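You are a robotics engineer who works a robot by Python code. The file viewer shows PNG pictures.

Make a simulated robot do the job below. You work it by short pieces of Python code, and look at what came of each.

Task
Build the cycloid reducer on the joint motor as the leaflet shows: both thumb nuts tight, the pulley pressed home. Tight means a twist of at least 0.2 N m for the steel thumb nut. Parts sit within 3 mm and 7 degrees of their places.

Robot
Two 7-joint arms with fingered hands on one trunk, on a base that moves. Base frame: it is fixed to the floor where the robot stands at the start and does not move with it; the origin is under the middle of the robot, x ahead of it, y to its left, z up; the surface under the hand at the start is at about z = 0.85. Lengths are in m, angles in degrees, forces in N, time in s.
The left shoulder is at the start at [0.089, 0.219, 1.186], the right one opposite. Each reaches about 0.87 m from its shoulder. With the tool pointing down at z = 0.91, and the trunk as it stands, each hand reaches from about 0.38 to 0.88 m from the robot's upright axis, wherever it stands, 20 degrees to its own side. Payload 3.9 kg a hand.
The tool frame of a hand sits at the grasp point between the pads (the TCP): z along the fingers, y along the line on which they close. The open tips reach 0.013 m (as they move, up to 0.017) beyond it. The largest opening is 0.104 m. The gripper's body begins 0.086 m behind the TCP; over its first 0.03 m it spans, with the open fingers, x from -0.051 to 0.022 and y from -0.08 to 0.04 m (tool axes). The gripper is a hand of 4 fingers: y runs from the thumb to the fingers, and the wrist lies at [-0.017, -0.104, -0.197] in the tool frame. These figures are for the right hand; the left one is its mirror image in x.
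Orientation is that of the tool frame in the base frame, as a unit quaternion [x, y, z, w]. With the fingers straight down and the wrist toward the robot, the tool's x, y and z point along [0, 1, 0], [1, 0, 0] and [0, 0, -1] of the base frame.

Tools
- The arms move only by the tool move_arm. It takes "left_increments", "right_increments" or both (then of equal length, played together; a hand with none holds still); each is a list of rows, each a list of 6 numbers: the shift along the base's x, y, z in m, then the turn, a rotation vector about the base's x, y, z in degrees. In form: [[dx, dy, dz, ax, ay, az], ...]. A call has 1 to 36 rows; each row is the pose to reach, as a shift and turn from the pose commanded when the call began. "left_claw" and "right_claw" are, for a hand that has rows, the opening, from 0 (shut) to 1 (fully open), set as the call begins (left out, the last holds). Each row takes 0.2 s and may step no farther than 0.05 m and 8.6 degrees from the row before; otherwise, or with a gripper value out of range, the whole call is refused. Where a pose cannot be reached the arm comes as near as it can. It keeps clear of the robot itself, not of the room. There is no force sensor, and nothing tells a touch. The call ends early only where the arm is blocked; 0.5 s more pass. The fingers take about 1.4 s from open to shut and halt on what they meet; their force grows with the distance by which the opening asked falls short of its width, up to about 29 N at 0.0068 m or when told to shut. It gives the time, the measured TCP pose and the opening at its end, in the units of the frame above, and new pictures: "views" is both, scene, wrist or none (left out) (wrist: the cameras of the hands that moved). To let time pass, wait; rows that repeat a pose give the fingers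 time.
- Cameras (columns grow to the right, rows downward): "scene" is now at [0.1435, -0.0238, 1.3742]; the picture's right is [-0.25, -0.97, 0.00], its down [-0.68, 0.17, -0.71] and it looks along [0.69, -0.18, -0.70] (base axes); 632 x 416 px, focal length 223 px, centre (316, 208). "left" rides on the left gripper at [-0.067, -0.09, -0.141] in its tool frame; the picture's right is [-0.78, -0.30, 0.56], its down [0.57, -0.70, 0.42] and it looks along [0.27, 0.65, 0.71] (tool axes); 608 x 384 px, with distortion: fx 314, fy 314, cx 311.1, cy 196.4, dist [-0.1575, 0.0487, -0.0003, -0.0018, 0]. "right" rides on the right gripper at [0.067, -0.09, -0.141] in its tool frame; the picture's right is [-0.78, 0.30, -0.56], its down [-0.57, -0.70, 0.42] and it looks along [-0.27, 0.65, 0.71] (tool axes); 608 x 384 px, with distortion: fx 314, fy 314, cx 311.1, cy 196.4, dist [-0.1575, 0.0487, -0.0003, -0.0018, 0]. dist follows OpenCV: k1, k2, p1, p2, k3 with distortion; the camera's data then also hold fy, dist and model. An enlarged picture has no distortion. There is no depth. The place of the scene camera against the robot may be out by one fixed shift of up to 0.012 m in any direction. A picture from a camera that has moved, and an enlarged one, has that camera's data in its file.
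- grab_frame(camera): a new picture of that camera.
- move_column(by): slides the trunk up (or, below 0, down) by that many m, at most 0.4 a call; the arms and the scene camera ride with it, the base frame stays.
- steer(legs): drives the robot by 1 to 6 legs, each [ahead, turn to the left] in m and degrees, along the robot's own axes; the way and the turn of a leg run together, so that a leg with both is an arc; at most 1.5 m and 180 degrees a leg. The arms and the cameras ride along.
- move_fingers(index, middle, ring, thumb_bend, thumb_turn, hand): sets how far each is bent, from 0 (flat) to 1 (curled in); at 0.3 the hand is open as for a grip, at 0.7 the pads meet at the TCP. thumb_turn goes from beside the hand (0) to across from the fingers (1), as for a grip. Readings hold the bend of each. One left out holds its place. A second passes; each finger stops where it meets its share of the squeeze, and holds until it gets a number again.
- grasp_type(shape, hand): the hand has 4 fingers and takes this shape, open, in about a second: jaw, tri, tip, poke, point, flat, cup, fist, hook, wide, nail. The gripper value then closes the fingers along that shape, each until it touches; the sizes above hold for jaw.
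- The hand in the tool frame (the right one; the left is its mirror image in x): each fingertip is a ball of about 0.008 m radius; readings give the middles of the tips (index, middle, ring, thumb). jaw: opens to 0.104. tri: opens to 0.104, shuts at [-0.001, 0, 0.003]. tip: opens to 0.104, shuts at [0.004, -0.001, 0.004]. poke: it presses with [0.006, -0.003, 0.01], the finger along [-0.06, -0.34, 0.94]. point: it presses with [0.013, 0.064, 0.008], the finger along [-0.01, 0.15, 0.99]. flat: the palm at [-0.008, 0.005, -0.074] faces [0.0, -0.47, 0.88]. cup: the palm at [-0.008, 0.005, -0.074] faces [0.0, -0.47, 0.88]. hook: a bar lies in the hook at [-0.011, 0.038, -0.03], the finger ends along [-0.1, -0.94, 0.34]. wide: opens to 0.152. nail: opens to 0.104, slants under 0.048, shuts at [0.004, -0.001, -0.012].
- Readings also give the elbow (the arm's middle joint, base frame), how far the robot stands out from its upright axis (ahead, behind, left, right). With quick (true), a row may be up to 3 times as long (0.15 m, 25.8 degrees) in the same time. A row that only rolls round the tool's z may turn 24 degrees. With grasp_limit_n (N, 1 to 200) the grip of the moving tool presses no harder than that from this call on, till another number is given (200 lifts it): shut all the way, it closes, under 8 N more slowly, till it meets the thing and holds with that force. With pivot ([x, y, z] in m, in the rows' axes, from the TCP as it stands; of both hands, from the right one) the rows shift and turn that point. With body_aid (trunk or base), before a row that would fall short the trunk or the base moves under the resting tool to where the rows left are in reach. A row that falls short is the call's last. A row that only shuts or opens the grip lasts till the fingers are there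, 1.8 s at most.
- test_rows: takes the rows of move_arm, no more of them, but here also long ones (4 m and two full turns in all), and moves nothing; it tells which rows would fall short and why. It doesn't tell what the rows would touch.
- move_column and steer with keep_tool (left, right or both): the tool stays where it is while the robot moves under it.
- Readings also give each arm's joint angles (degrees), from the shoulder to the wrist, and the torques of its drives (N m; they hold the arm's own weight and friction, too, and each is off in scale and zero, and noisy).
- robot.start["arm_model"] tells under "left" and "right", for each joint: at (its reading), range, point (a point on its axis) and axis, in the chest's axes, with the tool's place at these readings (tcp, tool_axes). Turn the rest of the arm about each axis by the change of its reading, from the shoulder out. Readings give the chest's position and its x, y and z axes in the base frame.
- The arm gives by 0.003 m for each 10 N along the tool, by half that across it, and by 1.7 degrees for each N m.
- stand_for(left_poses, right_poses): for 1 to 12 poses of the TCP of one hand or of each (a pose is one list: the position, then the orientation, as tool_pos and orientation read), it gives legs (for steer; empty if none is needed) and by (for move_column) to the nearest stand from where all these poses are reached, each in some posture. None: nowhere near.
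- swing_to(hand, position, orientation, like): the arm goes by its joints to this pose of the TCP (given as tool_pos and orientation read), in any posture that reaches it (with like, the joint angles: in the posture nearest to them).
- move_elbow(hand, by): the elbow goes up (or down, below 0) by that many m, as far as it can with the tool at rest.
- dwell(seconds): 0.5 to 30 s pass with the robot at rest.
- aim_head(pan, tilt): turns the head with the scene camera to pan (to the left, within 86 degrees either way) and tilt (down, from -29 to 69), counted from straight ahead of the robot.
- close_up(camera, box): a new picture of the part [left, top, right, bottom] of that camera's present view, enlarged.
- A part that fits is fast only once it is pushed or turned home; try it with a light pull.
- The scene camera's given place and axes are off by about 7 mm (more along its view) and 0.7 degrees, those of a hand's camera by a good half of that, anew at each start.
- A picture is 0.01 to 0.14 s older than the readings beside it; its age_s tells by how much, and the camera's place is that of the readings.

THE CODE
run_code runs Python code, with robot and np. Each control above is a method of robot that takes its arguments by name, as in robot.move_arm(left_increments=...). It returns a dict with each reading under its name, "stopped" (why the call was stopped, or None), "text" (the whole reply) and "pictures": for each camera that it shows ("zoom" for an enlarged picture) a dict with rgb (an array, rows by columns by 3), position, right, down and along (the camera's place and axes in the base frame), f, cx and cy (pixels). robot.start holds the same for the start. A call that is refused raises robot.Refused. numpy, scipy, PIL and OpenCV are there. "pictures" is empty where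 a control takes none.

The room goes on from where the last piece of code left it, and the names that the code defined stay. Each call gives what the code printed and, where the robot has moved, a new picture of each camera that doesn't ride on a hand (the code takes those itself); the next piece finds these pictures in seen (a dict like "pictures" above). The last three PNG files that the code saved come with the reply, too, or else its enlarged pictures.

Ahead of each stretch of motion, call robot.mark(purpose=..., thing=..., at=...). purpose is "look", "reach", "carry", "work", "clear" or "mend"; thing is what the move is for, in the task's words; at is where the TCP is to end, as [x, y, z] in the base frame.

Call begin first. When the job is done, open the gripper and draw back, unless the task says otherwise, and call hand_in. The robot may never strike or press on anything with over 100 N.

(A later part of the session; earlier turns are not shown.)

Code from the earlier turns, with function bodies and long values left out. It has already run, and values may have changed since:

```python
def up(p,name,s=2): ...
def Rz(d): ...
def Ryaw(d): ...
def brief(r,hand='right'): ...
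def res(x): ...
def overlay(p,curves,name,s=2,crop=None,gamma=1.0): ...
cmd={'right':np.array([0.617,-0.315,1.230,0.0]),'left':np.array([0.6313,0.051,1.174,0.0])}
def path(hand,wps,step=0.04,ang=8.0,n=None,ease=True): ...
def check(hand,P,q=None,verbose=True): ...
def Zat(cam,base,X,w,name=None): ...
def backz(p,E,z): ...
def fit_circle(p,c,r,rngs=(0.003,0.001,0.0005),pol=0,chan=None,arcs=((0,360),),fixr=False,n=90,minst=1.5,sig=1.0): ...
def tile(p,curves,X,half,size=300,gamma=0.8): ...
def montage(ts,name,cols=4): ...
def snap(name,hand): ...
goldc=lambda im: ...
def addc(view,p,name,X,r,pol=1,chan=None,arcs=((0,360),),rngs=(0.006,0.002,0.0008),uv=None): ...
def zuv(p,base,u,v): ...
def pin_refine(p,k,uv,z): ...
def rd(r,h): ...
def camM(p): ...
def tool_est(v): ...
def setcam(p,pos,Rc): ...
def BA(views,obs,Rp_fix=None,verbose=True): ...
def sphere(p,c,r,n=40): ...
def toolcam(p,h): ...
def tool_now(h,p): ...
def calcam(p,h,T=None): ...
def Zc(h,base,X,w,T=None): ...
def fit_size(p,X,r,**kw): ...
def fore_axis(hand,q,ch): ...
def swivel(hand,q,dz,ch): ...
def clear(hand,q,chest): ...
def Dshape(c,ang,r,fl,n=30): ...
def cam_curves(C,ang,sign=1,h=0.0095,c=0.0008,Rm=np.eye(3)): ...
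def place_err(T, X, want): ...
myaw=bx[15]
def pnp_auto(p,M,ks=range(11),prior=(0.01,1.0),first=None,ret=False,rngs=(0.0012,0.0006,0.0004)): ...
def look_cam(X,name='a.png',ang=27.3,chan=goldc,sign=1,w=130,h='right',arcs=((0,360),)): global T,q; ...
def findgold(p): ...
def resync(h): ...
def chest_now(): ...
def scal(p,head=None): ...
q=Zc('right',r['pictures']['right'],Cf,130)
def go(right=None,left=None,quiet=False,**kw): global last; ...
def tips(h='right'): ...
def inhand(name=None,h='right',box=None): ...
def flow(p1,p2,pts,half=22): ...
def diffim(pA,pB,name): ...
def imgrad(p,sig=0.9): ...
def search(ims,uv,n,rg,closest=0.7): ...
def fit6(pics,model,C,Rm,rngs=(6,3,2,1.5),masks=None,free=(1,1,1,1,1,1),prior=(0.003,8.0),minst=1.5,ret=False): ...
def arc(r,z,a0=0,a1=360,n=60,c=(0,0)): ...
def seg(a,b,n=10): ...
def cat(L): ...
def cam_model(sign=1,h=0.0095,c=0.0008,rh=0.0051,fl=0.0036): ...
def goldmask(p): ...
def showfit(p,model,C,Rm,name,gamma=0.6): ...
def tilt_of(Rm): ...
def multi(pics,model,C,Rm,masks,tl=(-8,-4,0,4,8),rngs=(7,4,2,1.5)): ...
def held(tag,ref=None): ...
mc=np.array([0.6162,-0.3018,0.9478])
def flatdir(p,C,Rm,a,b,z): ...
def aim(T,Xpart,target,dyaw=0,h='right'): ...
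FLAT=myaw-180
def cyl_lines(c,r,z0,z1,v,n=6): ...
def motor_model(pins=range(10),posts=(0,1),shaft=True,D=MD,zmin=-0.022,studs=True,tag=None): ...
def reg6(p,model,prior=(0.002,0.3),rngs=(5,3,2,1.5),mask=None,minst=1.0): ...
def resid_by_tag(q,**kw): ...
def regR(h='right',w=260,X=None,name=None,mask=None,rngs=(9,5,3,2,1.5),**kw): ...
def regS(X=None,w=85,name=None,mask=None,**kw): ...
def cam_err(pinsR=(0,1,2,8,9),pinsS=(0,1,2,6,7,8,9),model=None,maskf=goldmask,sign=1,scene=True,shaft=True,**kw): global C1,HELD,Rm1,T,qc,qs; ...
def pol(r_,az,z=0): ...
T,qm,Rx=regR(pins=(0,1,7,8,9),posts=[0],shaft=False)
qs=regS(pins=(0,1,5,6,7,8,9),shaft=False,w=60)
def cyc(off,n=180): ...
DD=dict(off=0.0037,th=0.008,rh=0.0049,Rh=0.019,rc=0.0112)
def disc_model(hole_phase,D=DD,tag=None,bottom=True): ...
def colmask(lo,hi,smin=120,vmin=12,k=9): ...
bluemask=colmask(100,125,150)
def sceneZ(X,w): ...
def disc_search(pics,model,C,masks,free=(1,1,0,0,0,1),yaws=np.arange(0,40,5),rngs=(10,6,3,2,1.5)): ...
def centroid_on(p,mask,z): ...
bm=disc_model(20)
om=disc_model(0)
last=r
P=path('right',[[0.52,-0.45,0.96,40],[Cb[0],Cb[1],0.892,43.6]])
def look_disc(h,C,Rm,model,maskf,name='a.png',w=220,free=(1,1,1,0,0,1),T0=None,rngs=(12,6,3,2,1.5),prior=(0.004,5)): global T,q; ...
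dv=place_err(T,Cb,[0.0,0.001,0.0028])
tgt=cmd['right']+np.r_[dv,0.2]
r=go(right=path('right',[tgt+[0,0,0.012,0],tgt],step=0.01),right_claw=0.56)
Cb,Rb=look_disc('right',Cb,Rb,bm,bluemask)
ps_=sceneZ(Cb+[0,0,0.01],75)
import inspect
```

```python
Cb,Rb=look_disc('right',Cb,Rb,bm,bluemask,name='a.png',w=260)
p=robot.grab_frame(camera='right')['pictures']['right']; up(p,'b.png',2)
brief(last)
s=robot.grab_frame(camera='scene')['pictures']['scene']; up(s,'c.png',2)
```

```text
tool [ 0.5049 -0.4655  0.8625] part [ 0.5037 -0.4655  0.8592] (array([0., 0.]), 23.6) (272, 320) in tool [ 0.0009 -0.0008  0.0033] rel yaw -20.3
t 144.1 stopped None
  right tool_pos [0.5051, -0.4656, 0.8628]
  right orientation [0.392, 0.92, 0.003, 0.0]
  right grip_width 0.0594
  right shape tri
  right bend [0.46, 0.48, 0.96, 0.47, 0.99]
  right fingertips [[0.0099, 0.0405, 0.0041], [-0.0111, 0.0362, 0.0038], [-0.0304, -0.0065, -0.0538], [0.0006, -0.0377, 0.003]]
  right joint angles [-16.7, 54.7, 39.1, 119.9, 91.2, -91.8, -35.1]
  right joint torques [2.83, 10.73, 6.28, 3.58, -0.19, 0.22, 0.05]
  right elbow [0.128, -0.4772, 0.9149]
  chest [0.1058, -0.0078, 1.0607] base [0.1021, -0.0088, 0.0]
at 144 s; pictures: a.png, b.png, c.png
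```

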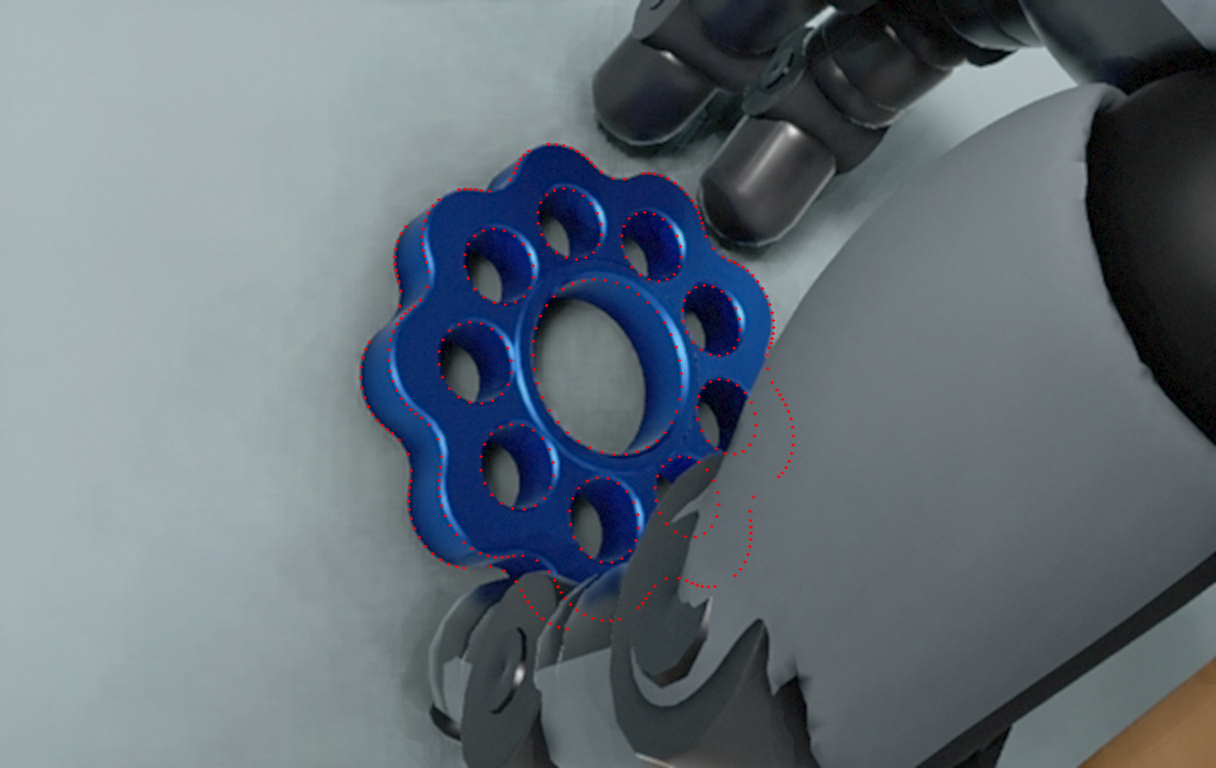

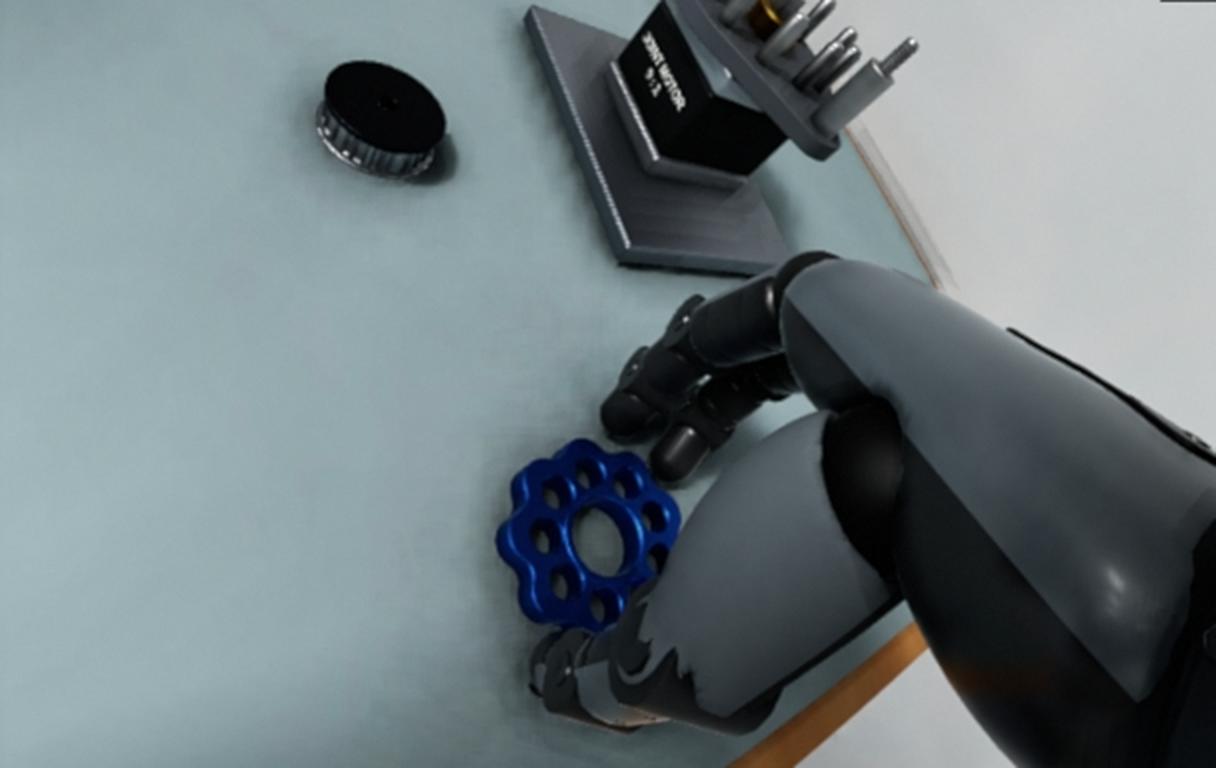

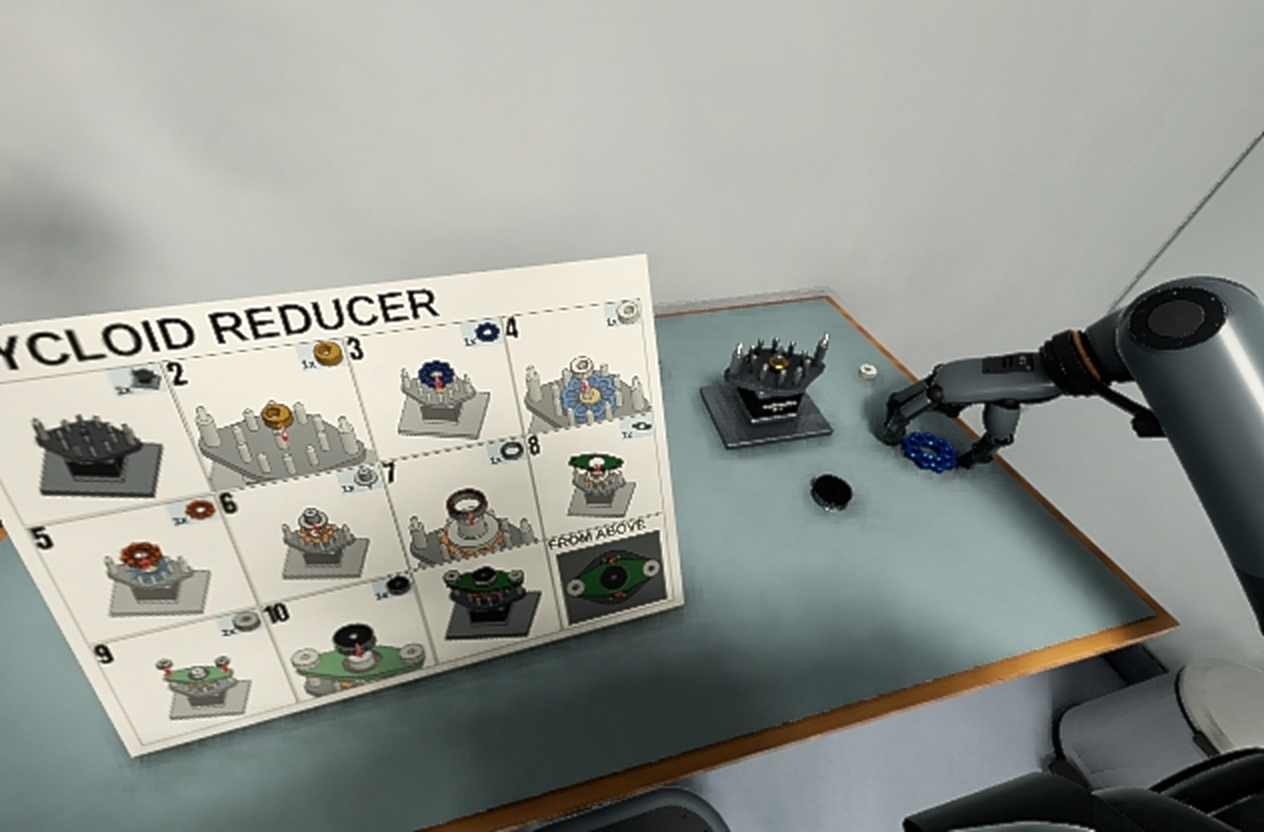

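```python
r=go(right=[cmd['right'].copy()],right_claw=0.0,grasp_limit_n=3); tips()
Cb,Rb=look_disc('right',Cb,Rb,bm,bluemask,name='a.png',w=260,free=(1,1,1,1,1,1))
```

```text
right t 144.8 cmd [ 0.5049 -0.467   0.8632 43.8   ] err mm [-0.3  1.3 -0.3] rot [0.   0.   0.15] grip 0.0506 tau [3.1, 11.35, 5.87, 3.3, -0.22, 0.39, 0.04]
  tips [[0.0097, 0.0309, 0.004], [-0.0117, 0.03, 0.0035], [-0.0297, -0.0073, -0.0544], [-0.0002, -0.0357, 0.0031]] [0.52, 0.53, 0.95, 0.49, 1.0]
tool [ 0.5049 -0.4653  0.8629] part [ 0.5035 -0.4661  0.86  ] (array([ 0.4, -0.1]), 23.6) (248, 290) in tool [ 0.0004 -0.0016  0.0029] rel yaw -20.4
at 145 s; pictures: scene, a.png
```

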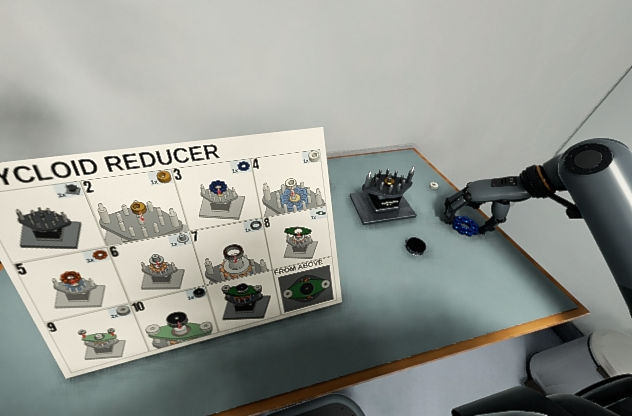

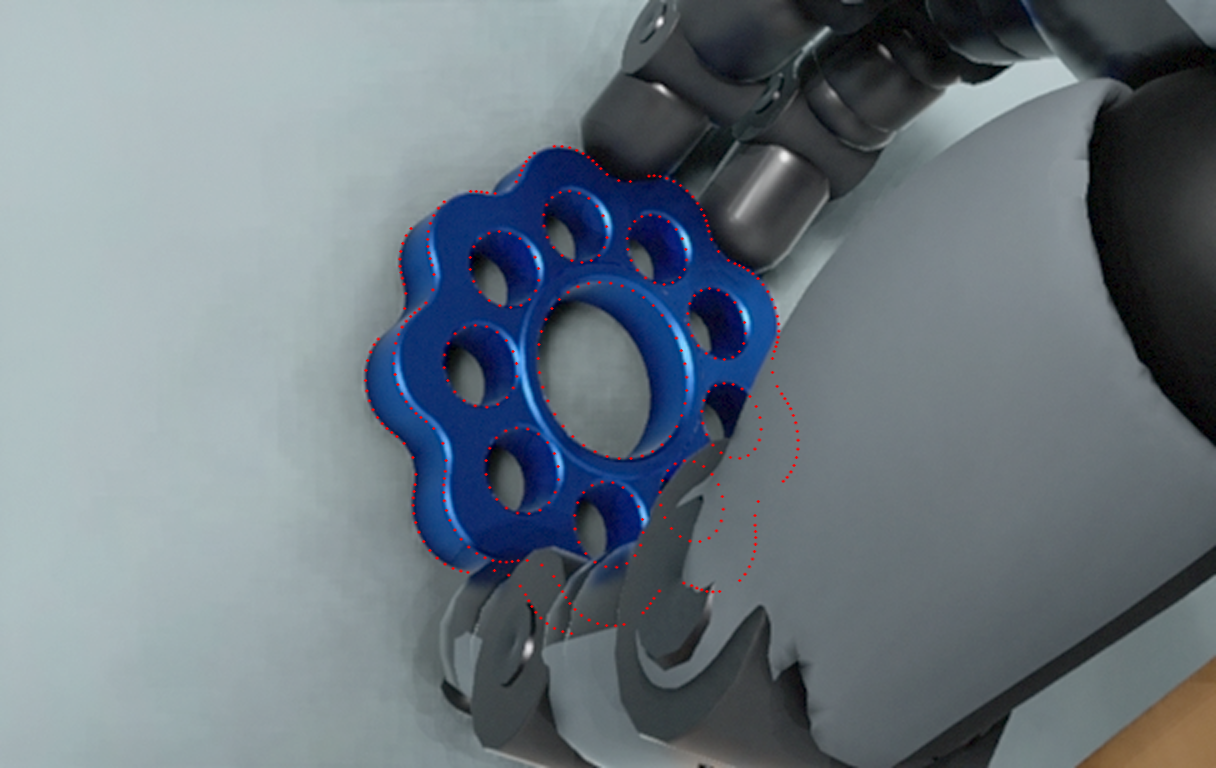

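```python
robot.mark(purpose='carry',thing='blue disc',at=[0.616,-0.304,0.957])
c=cmd['right'].copy()
P=[c+[0,0,z,0] for z in (0.003,0.009,0.017,0.025)]
r=go(right=P); tips()
Cb,Rb=look_disc('right',Cb+[0,0,0.025],Rb,bm,bluemask,name='a.png',w=260,free=(1,1,1,1,1,1))
```

```text
right t 146.1 cmd [ 0.5049 -0.467   0.8882 43.8   ] err mm [ 1.2 -1.2  0.4] rot [0.   0.   0.15] grip 0.0488 tau [3.51, 11.52, 6.68, 3.55, -0.12, 0.62, 0.08]
  tips [[0.0104, 0.0329, 0.0047], [-0.0117, 0.03, 0.0035], [-0.0297, -0.0071, -0.058], [0.0, -0.0354, 0.0029]] [0.52, 0.52, 0.98, 0.49, 1.0]
tool [ 0.506  -0.4675  0.8875] part [ 0.5051 -0.4681  0.8841] (array([ 0.3, -0.1]), 23.7) (247, 286) in tool [ 0.0002 -0.0011  0.0034] rel yaw -20.3
at 146 s; pictures: scene, a.png
```

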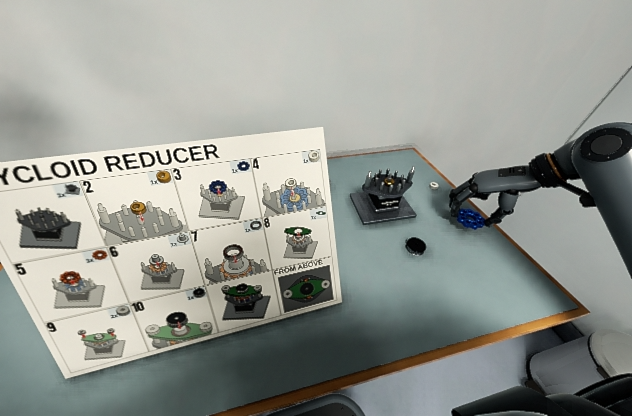

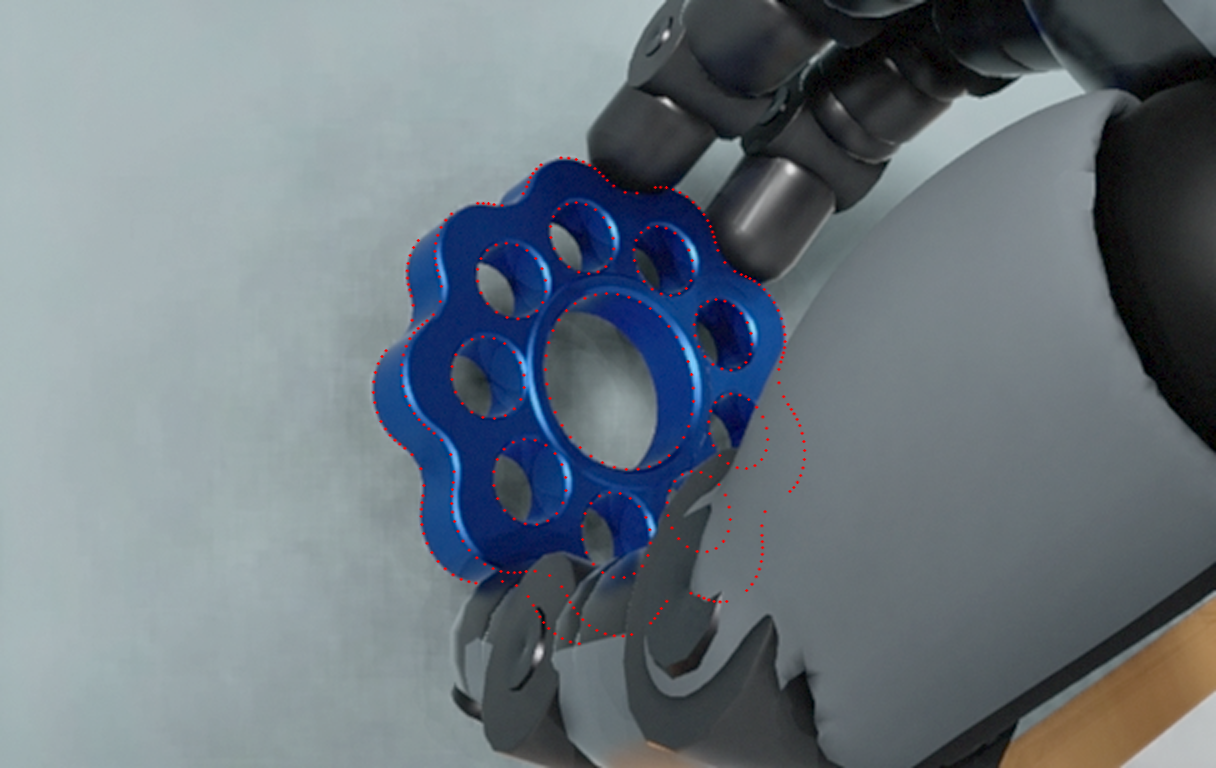

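```python
HELD=(T[1].T@(Cb-T[0]),T[1].T@Rb)
tgtB=mc+pol(0.002,FLAT); print(tgtB)
yaw=47.45
off=Ryaw(yaw)@HELD[0]
g=np.r_[tgtB[:2]-off[:2],mc[2]+0.008+0.0124,yaw]
P=path('right',[[0.515,-0.45,0.945,44.5],[0.555,-0.385,0.992,46],[g[0]-0.006,g[1]-0.008,0.99,yaw],g],step=0.028)
print(P); check('right',P)
r=go(right=P); tips()
T,qm,Rx=regR(pins=(0,1,2,3,7,8,9),posts=[0],shaft=False,name='b.png')
C=T[0]+T[1]@HELD[0]; Rm=T[1]@HELD[1]; qc=Zc('right',Rx,C,240,T)
C1,Rm1,info=fit6([qc],bm,C,Rm,rngs=(6,3,2,1.5),masks=[bluemask(qc)],prior=(0.002,3)); print(C1,tilt_of(Rm1),info,'in tool',T[1].T@(C1-T[0]),'err',(C1-tgtB)*1e3)
showfit(qc,bm,C1,Rm1,'a.png')
```

```text
[ 0.6161 -0.3038  0.9478]
[[ 0.506  -0.4651  0.902  43.9267]
 [ 0.5099 -0.4585  0.9262 44.2008]
 [ 0.5162 -0.448   0.9483 44.5663]
 [ 0.5252 -0.4328  0.9665 44.9662]
 [ 0.536  -0.4149  0.981  45.3669]
 [ 0.5484 -0.395   0.9905 45.7887]
 [ 0.5627 -0.3741  0.992  46.2405]
 [ 0.5779 -0.3537  0.9918 46.7032]
 [ 0.5934 -0.3337  0.9913 47.1334]
 [ 0.609  -0.3137  0.9903 47.4407]
 [ 0.6156 -0.305   0.9768 47.45  ]
 [ 0.617  -0.3031  0.9682 47.45  ]]
right 12 rows; min clearance {'fore': 0.236, 'wrist': 0.236, 'upper': 0.322, 'hand': 0.215, 'cam': 0.21, 'low': 0.921, 'motor': 0.211} end q [ 20.  79.   4. 120.  99. -78.  -9.] elbow [ 0.2568 -0.5092  1.0251]
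right t 149.0 cmd [ 0.617  -0.3031  0.9682 47.45  ] err mm [ 1.5  1.2 -2.3] rot [ 0.15  0.07 -0.01] grip 0.0479 tau [9.73, 10.01, 8.27, 0.7, -0.61, 0.84, 0.07]
  tips [[0.0096, 0.0314, 0.0042], [-0.0108, 0.03, 0.0055], [-0.0303, -0.0057, -0.0588], [0.0, -0.0354, 0.0029]] [0.52, 0.53, 0.99, 0.49, 1.0]
reg right (144, 167) tool [ 0.6192 -0.3037  0.9647] vs read [ 0.4 -1.7 -0.7] vs cmd [ 2.2 -0.6 -3.5] rot [ 0.56 -0.14 -0.06]
[ 0.618  -0.3047  0.9615] (array([ 1.4, -1.1]), 27.0) (226, 284) in tool [ 0.0002 -0.0016  0.0032] err [ 1.8608 -0.8532 13.7284]
at 149 s; pictures: scene, b.png, a.png
```

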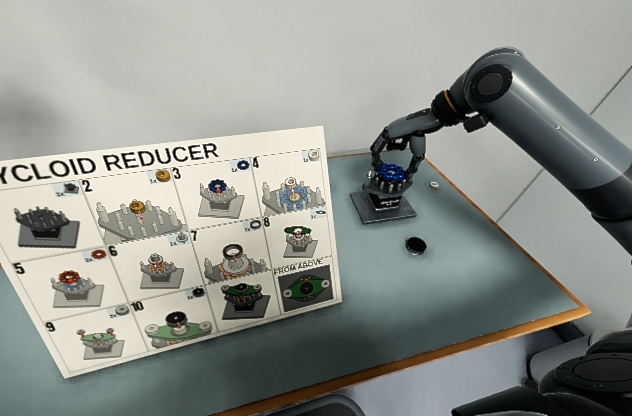

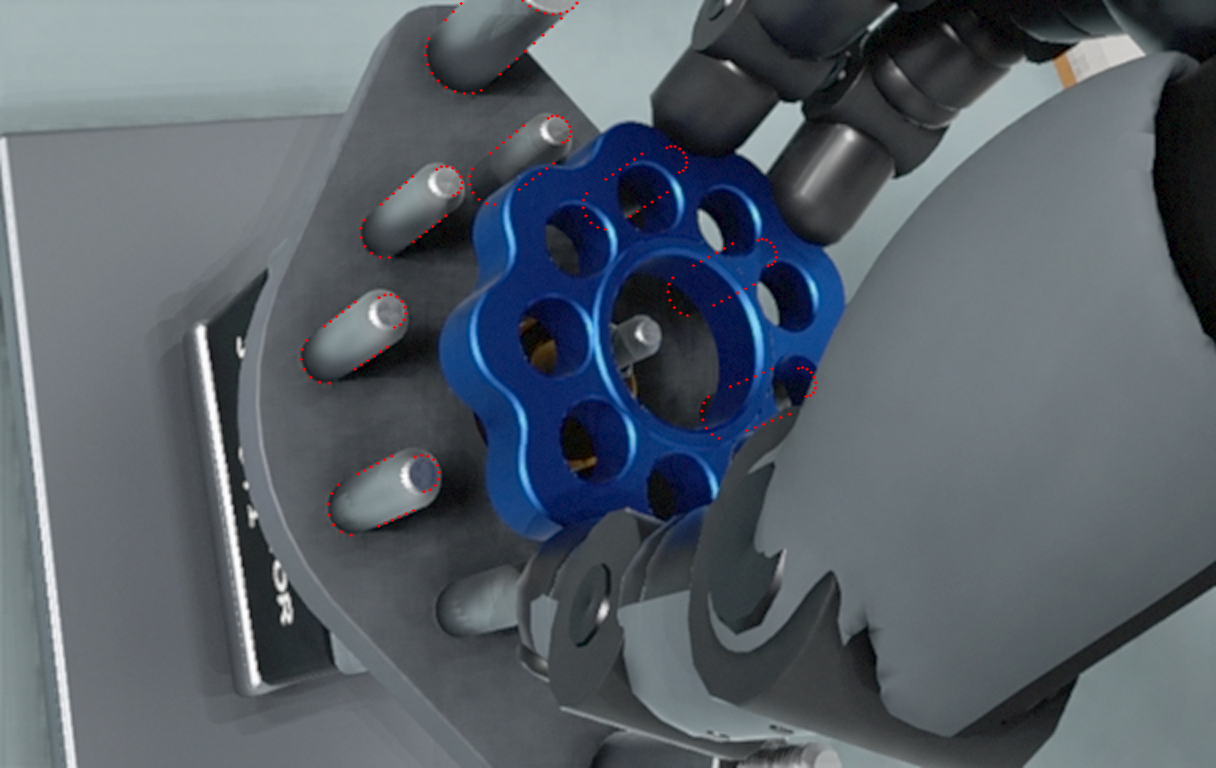

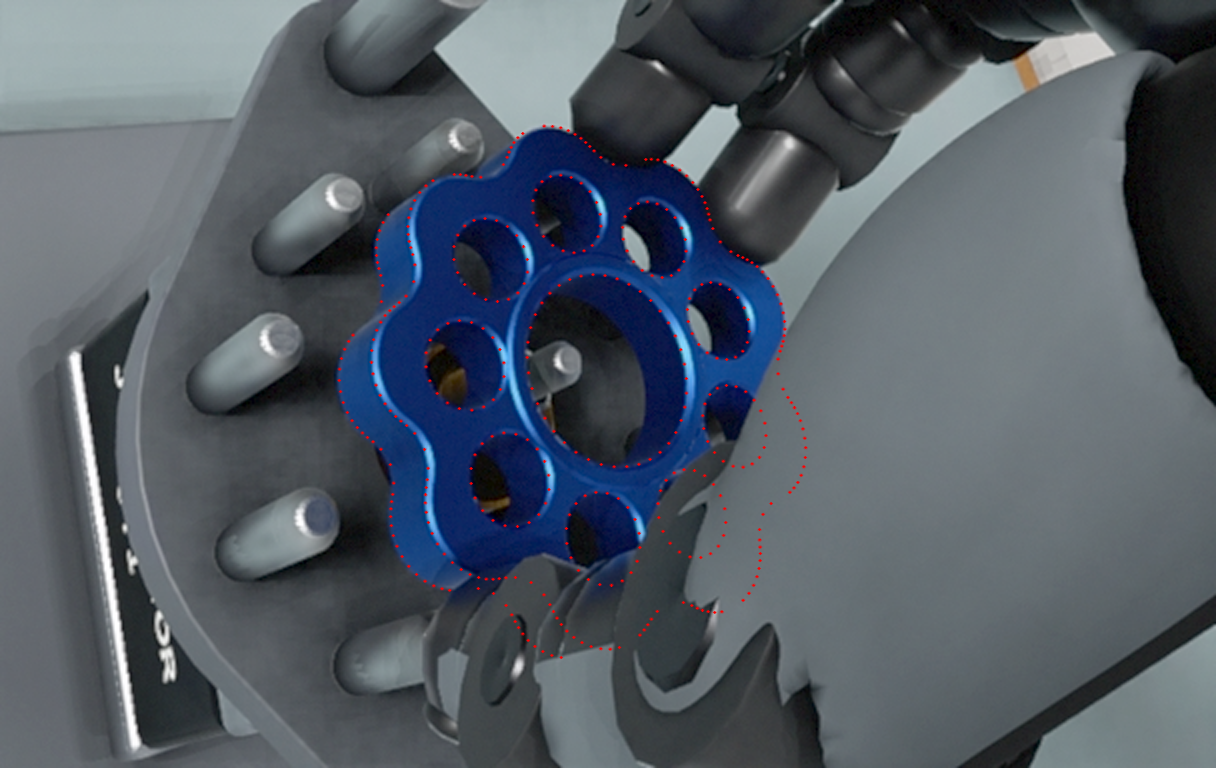

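```python
def disc_err(tgt,model=bm,maskf=bluemask,h='right',pinsR=(0,7,8,9),pinsS=(5,6,7,8,9,0),name='a.png',scene=True,postsR=(0,),C=None,Rm=None):
    global T,C1,Rm1,qc,qs,qm
    T,qm,Rx=regR(h,pins=pinsR,posts=list(postsR),shaft=False)
    if C is None: C=T[0]+T[1]@HELD[0]; Rm=T[1]@HELD[1]
    qc=Zc(h,Rx,C,240,T); pics=[qc]
    C1,Rm1,info=fit6(pics,model,C,Rm,rngs=(6,3,2,1.5),masks=[maskf(qc)],prior=(0.002,3)); print('hand cam',np.round((C1-tgt)*1e3,2),tilt_of(Rm1),info)
    if scene:
        qs=regS(pins=pinsS,shaft=False); pics.append(qs)
        C1,Rm1,info=fit6(pics,model,C1,Rm1,rngs=(4,3,2,1.5),masks=[maskf(p) for p in pics],prior=(0.002,3)); print('both',np.round((C1-tgt)*1e3,2),tilt_of(Rm1),info,'in tool',T[1].T@(C1-T[0]))
    mm=motor_model(shaft=False)
    montage([tile(p,[C1+model(Rm1.T@(p['position']-C1))[0]@Rm1.T,(mc+mm(Rz(-myaw)@(p['position']-mc))[0]@Rz(myaw).T,1)],mc,0.055,640,0.6) for p in pics],name,len(pics))
    return C1-tgt
e=disc_err(tgtB)
```

```text
reg right (117, 125) tool [ 0.6191 -0.3037  0.9648] vs read [ 0.3 -1.7 -0.6] vs cmd [ 2.1 -0.6 -3.4] rot [ 0.57 -0.27 -0.06]
hand cam [ 1.73 -0.89 13.84] (array([ 1.3, -1.1]), 27.0) (223, 276)
reg scene (173, 208)
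both [ 1.53 -0.93 14.34] (array([ 0.8, -0.1]), 26.7) (381, 537) in tool [ 0.0003 -0.0018  0.0027]
at 149 s; pictures: a.png
```

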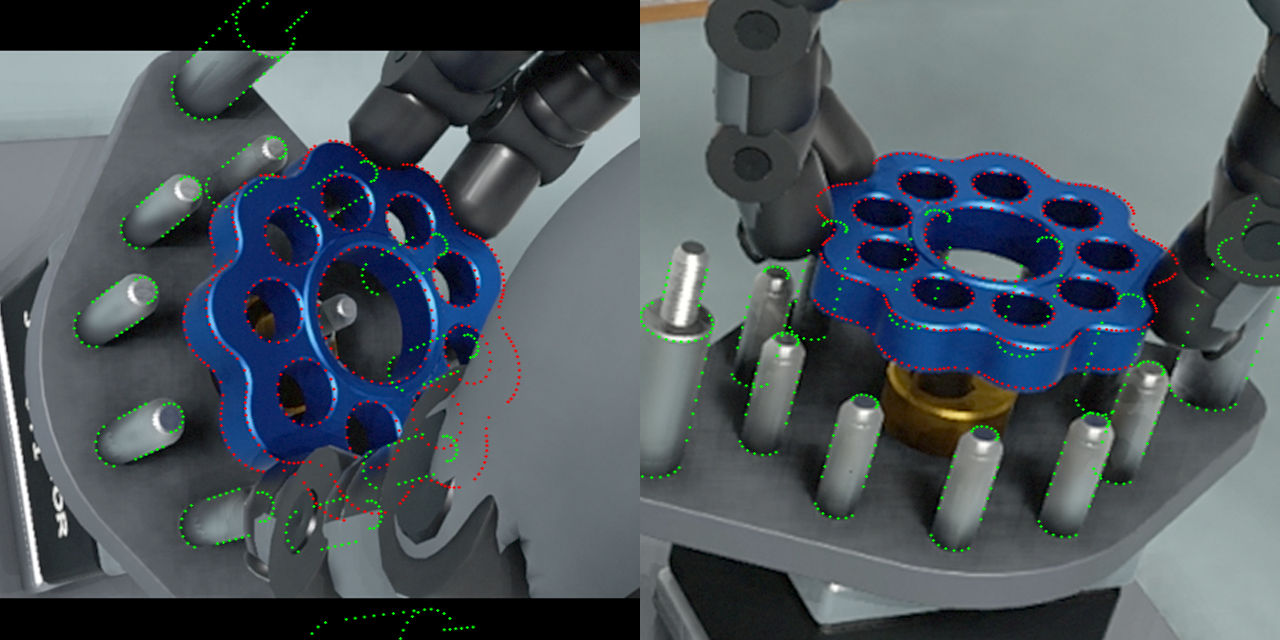

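```python
c=cmd['right'].copy(); g=c+[-0.0008,0.0007,-0.004,0.4]
r=go(right=[0.5*(c+g),g]); tips()
e=disc_err(tgtB)
```

```text
right t 149.7 cmd [ 0.6162 -0.3024  0.9642 47.85  ] err mm [ 1.5  0.7 -1.3] rot [ 0.11 -0.04  0.21] grip 0.0479 tau [8.72, 10.1, 8.68, 1.32, -0.53, 0.86, 0.11]
  tips [[0.0096, 0.0314, 0.0042], [-0.0108, 0.03, 0.0055], [-0.0303, -0.0057, -0.0588], [0.0, -0.0354, 0.0029]] [0.52, 0.53, 0.99, 0.49, 1.0]
reg right (109, 121) tool [ 0.6183 -0.3033  0.9615] vs read [ 0.3 -1.1 -1.1] vs cmd [ 2.1 -0.9 -2.7] rot [ 0.64 -0.2  -0.02]
hand cam [ 1.   -0.49 10.5 ] (array([ 1.4, -1.2]), 27.4) (231, 282)
reg scene (179, 222)
both [ 0.87 -0.52 10.93] (array([ 0.9, -0.1]), 27.0) (372, 517) in tool [ 0.0003 -0.0017  0.0028]
at 150 s; pictures: scene, a.png
```

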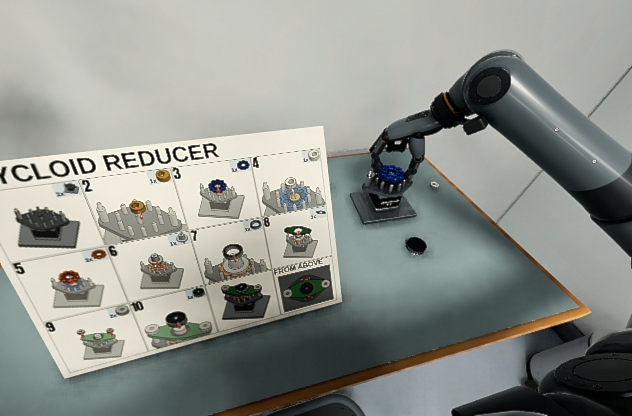

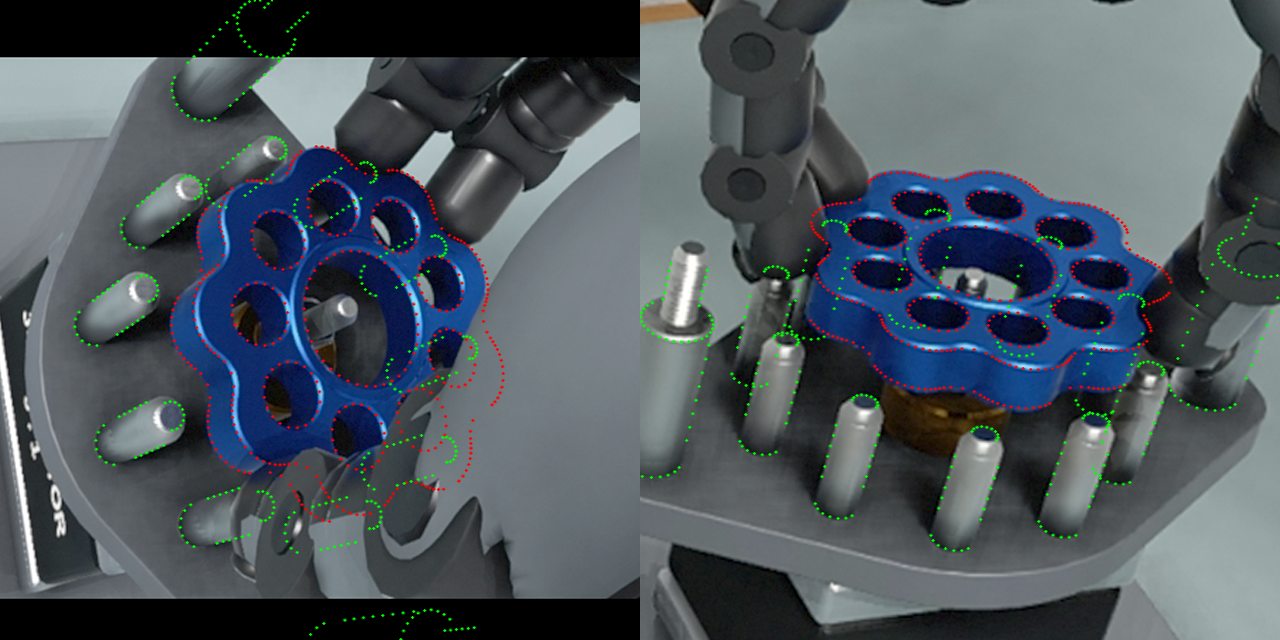

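```python
c=cmd['right'].copy(); g=c+[-0.0008,0.0005,-0.0048,0.0]
r=go(right=[c+[-0.0008,0.0005,-0.002,0],g]); tips()
e=disc_err(tgtB)
```

```text
right t 150.4 cmd [ 0.6154 -0.3019  0.9594 47.85  ] err mm [0.7 0.8 1.1] rot [ 0.09 -0.4  -0.05] grip 0.0489 tau [7.45, 9.39, 7.16, 1.44, -0.25, 0.35, 0.05]
  tips [[0.0096, 0.0314, 0.0042], [-0.0105, 0.0301, 0.0041], [-0.0303, -0.0057, -0.0588], [0.0, -0.0354, 0.0029]] [0.52, 0.53, 0.99, 0.49, 1.0]
reg right (107, 117) tool [ 0.6172 -0.3015  0.959 ] vs read [ 0.7 -0.8 -1.2] vs cmd [ 1.8  0.4 -0.4] rot [ 0.46 -0.47 -0.05]
hand cam [-0.35  1.26  8.15] (array([-1. ,  0.2]), 27.1) (228, 271)
reg scene (176, 207)
both [-0.44  1.18  8.55] (array([-1.7,  0.9]), 26.8) (428, 553) in tool [ 0.0004 -0.0019  0.0026]
at 150 s; pictures: scene, a.png
```

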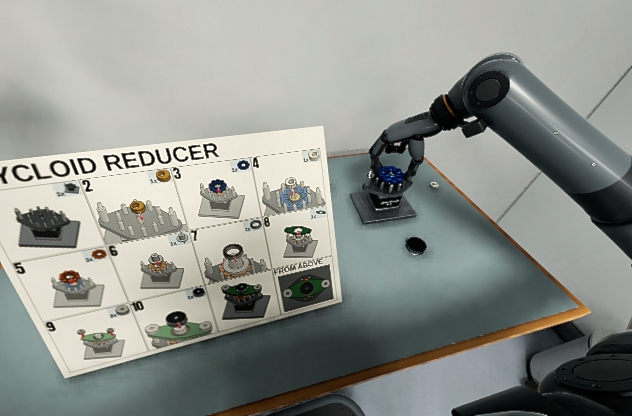

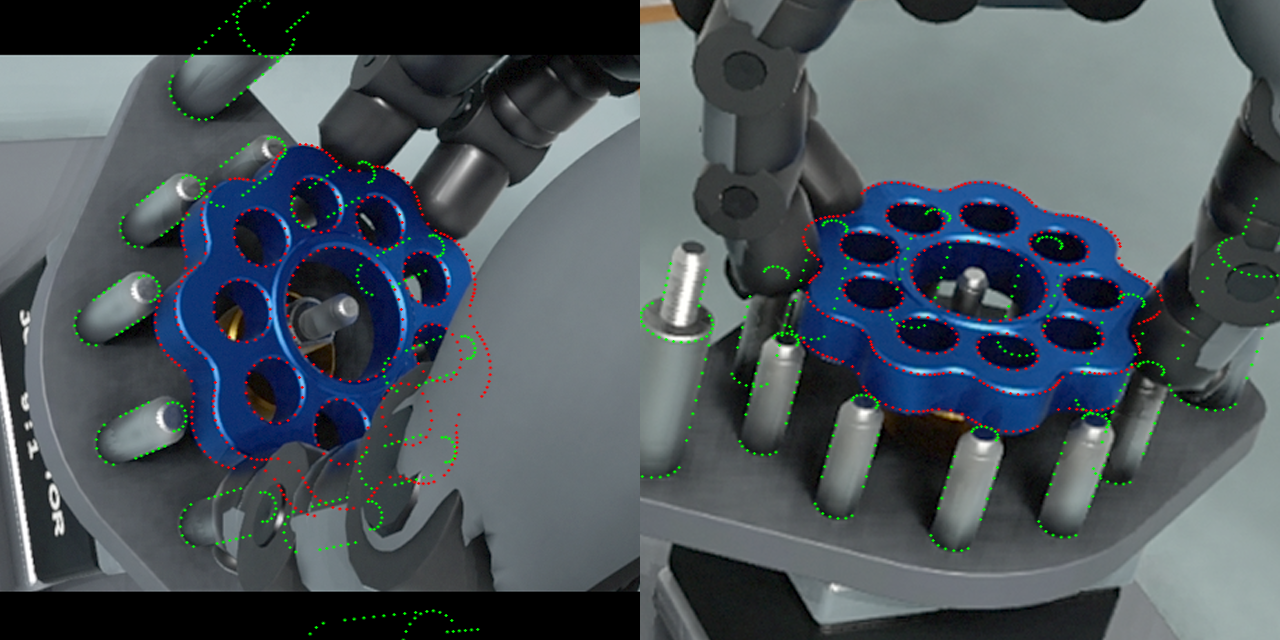

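```python
c=cmd['right'].copy(); g=c+[0.0003,-0.0011,-0.0008,0.1]
r=go(right=[g]); tips()
e=disc_err(tgtB)
```

```text
right t 151.0 cmd [ 0.6157 -0.303   0.9586 47.95  ] err mm [0.4 1.3 1.6] rot [ 0.2  -0.44  0.11] grip 0.0486 tau [6.9, 9.73, 6.84, 0.36, -0.48, 0.01, -0.03]
  tips [[0.0096, 0.0314, 0.0042], [-0.0105, 0.0301, 0.0041], [-0.0303, -0.0057, -0.0588], [0.0, -0.0354, 0.0029]] [0.52, 0.53, 0.99, 0.51, 1.0]
reg right (113, 122) tool [ 0.6169 -0.3023  0.9589] vs read [ 0.6 -0.9 -1.3] vs cmd [1.2 0.6 0.3] rot [ 0.6  -0.53 -0.03]
hand cam [-0.53  0.61  8.06] (array([-1.6,  0.6]), 27.0) (223, 277)
reg scene (171, 207)
both [-0.53  0.56  8.31] (array([-2.2,  1. ]), 26.8) (414, 546) in tool [ 0.0004 -0.0016  0.0028]
at 151 s; pictures: scene, a.png
```

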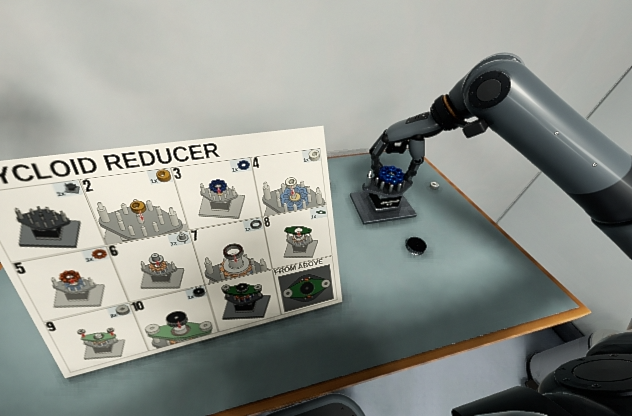

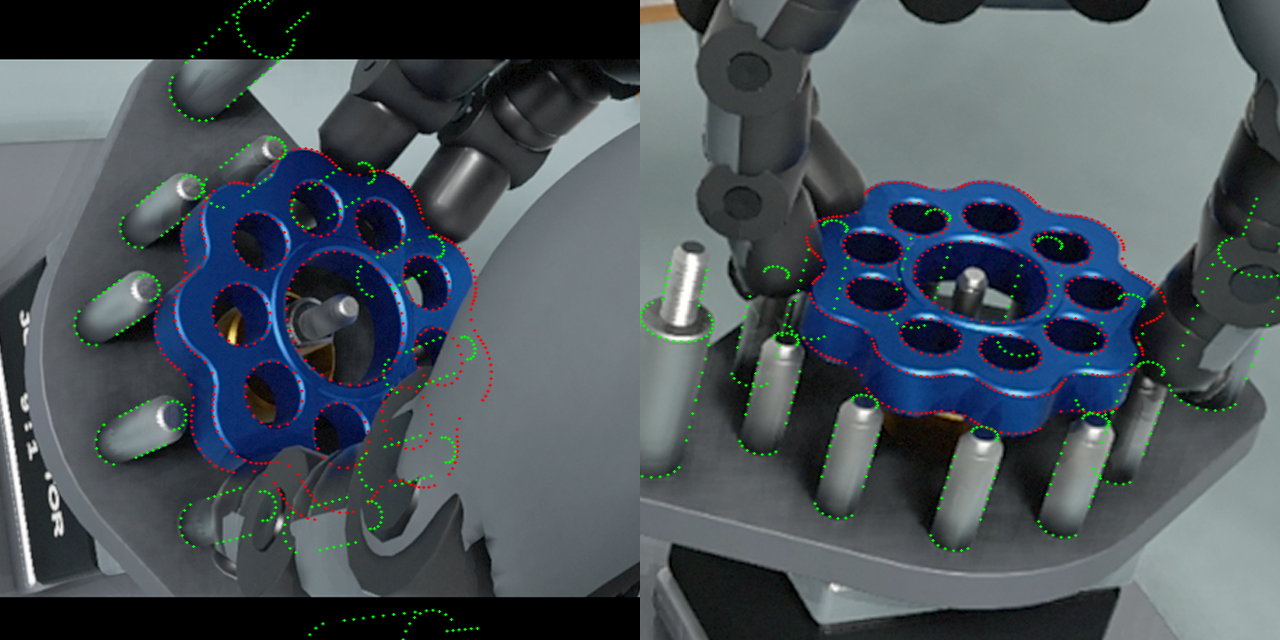

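```python
robot.mark(purpose='clear',thing='blue disc',at=[0.616,-0.303,0.96])
c=cmd['right'].copy()
r=go(right=[c+[0,0,0.0008,0]],right_claw=0.56); tips()
p=robot.grab_frame(camera='right')['pictures']['right']; T=tool_now('right',p); q=Zc('right',p,mc,240,T); up(q,'b.png')
s=sceneZ(mc,85); up(s,'c.png')
```

```text
right t 152.3 cmd [ 0.6157 -0.303   0.9594 47.95  ] err mm [ 0.7  1.1 -1.4] rot [ 0.11 -0.04 -0.15] grip 0.0601 tau [9.0, 10.56, 7.69, 0.73, -0.44, 0.65, 0.03]
  tips [[0.0109, 0.0361, 0.0046], [-0.0115, 0.0374, 0.0041], [-0.0302, -0.0076, -0.0568], [0.0004, -0.0381, 0.003]] [0.48, 0.48, 0.97, 0.46, 0.99]
at 152 s; pictures: scene, b.png, c.png
```

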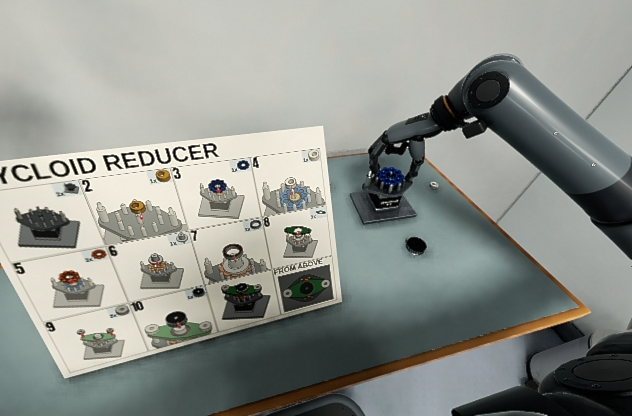

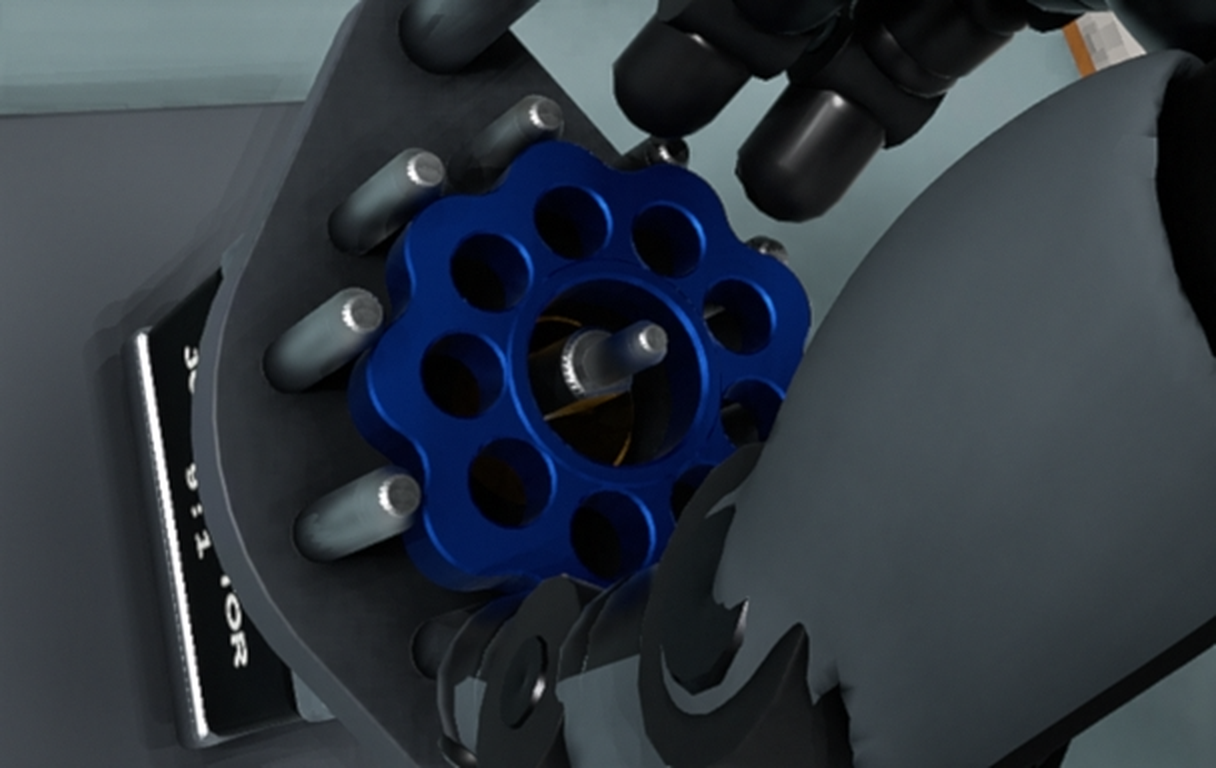

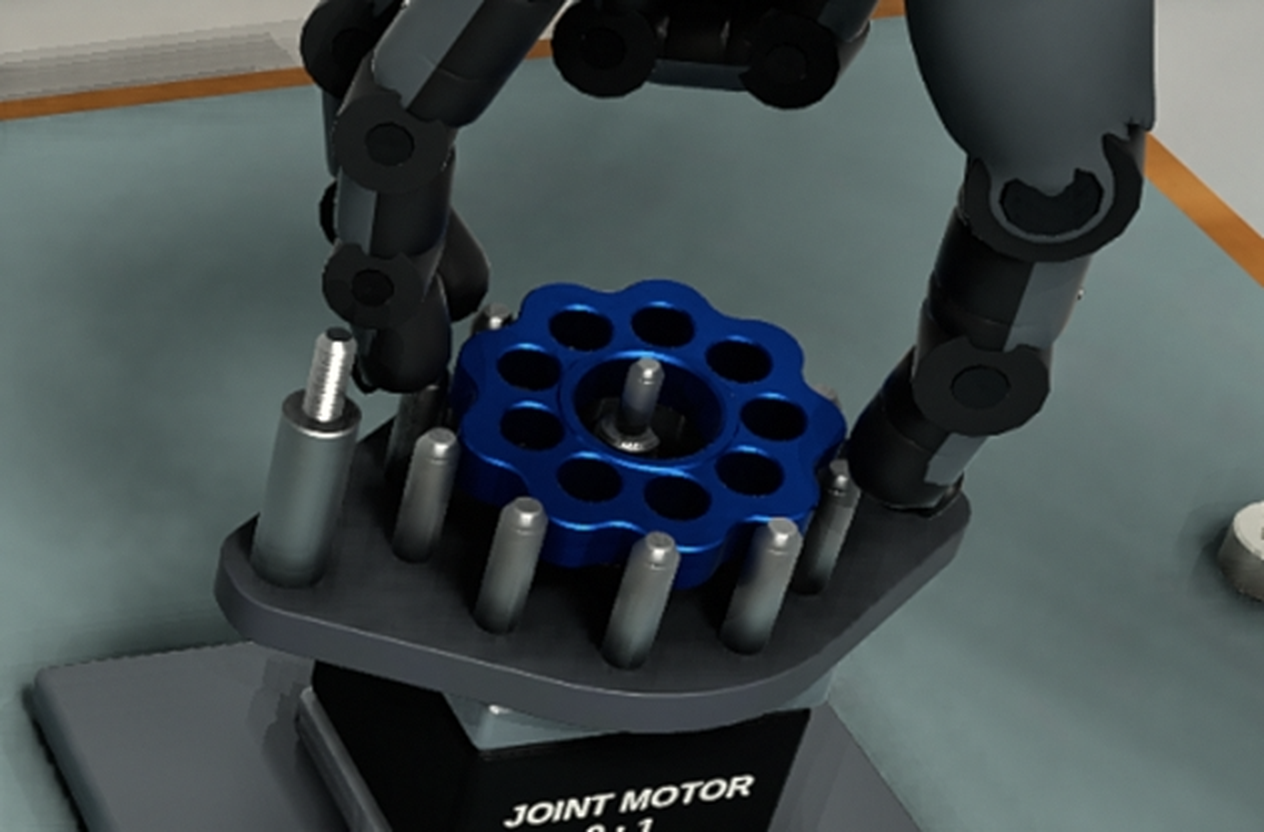

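```python
def part_pose(model,maskf,C,Rm,h='right',pinsR=(0,7,8,9),pinsS=(6,7,8,9,0),name='a.png',postsR=(0,),tl=(-10,-5,0,5,10),dz=(0,),half=0.05,w=240):
    global T,qc,qs,qm
    T,qm,Rx=regR(h,pins=pinsR,posts=list(postsR),shaft=False); qc=Zc(h,Rx,C,w,T); qs=regS(pins=pinsS,shaft=False); pics=[qc,qs]; ms=[maskf(p) for p in pics]
    out=[multi(pics,model,C+[0,0,z],Rm,ms,tl=tl) for z in dz]; C1,Rm1,info=max(out,key=lambda o:o[2][0])
    print('part - mc',np.round((C1-mc)*1e3,2),tilt_of(Rm1),info)
    montage([tile(p,[C1+model(Rm1.T@(p['position']-C1))[0]@Rm1.T],mc,half,640,0.6) for p in pics],name,2)
    return C1,Rm1
C1,Rm1=part_pose(bm,bluemask,tgtB+[0,0,0.004],Rz(27.2),tl=(-10,0,10))
```

```text
reg right (109, 123) tool [ 0.6168 -0.3032  0.9571] vs read [-0.1 -0.7 -0.3] vs cmd [ 1.1 -0.2 -2.3] rot [ 0.54 -0.1  -0.06]
reg scene (175, 205)
part - mc [-1.22 -1.52  2.9 ] (array([-8.5,  7.2]), 27.7) (250, 324)
at 152 s; pictures: a.png
```

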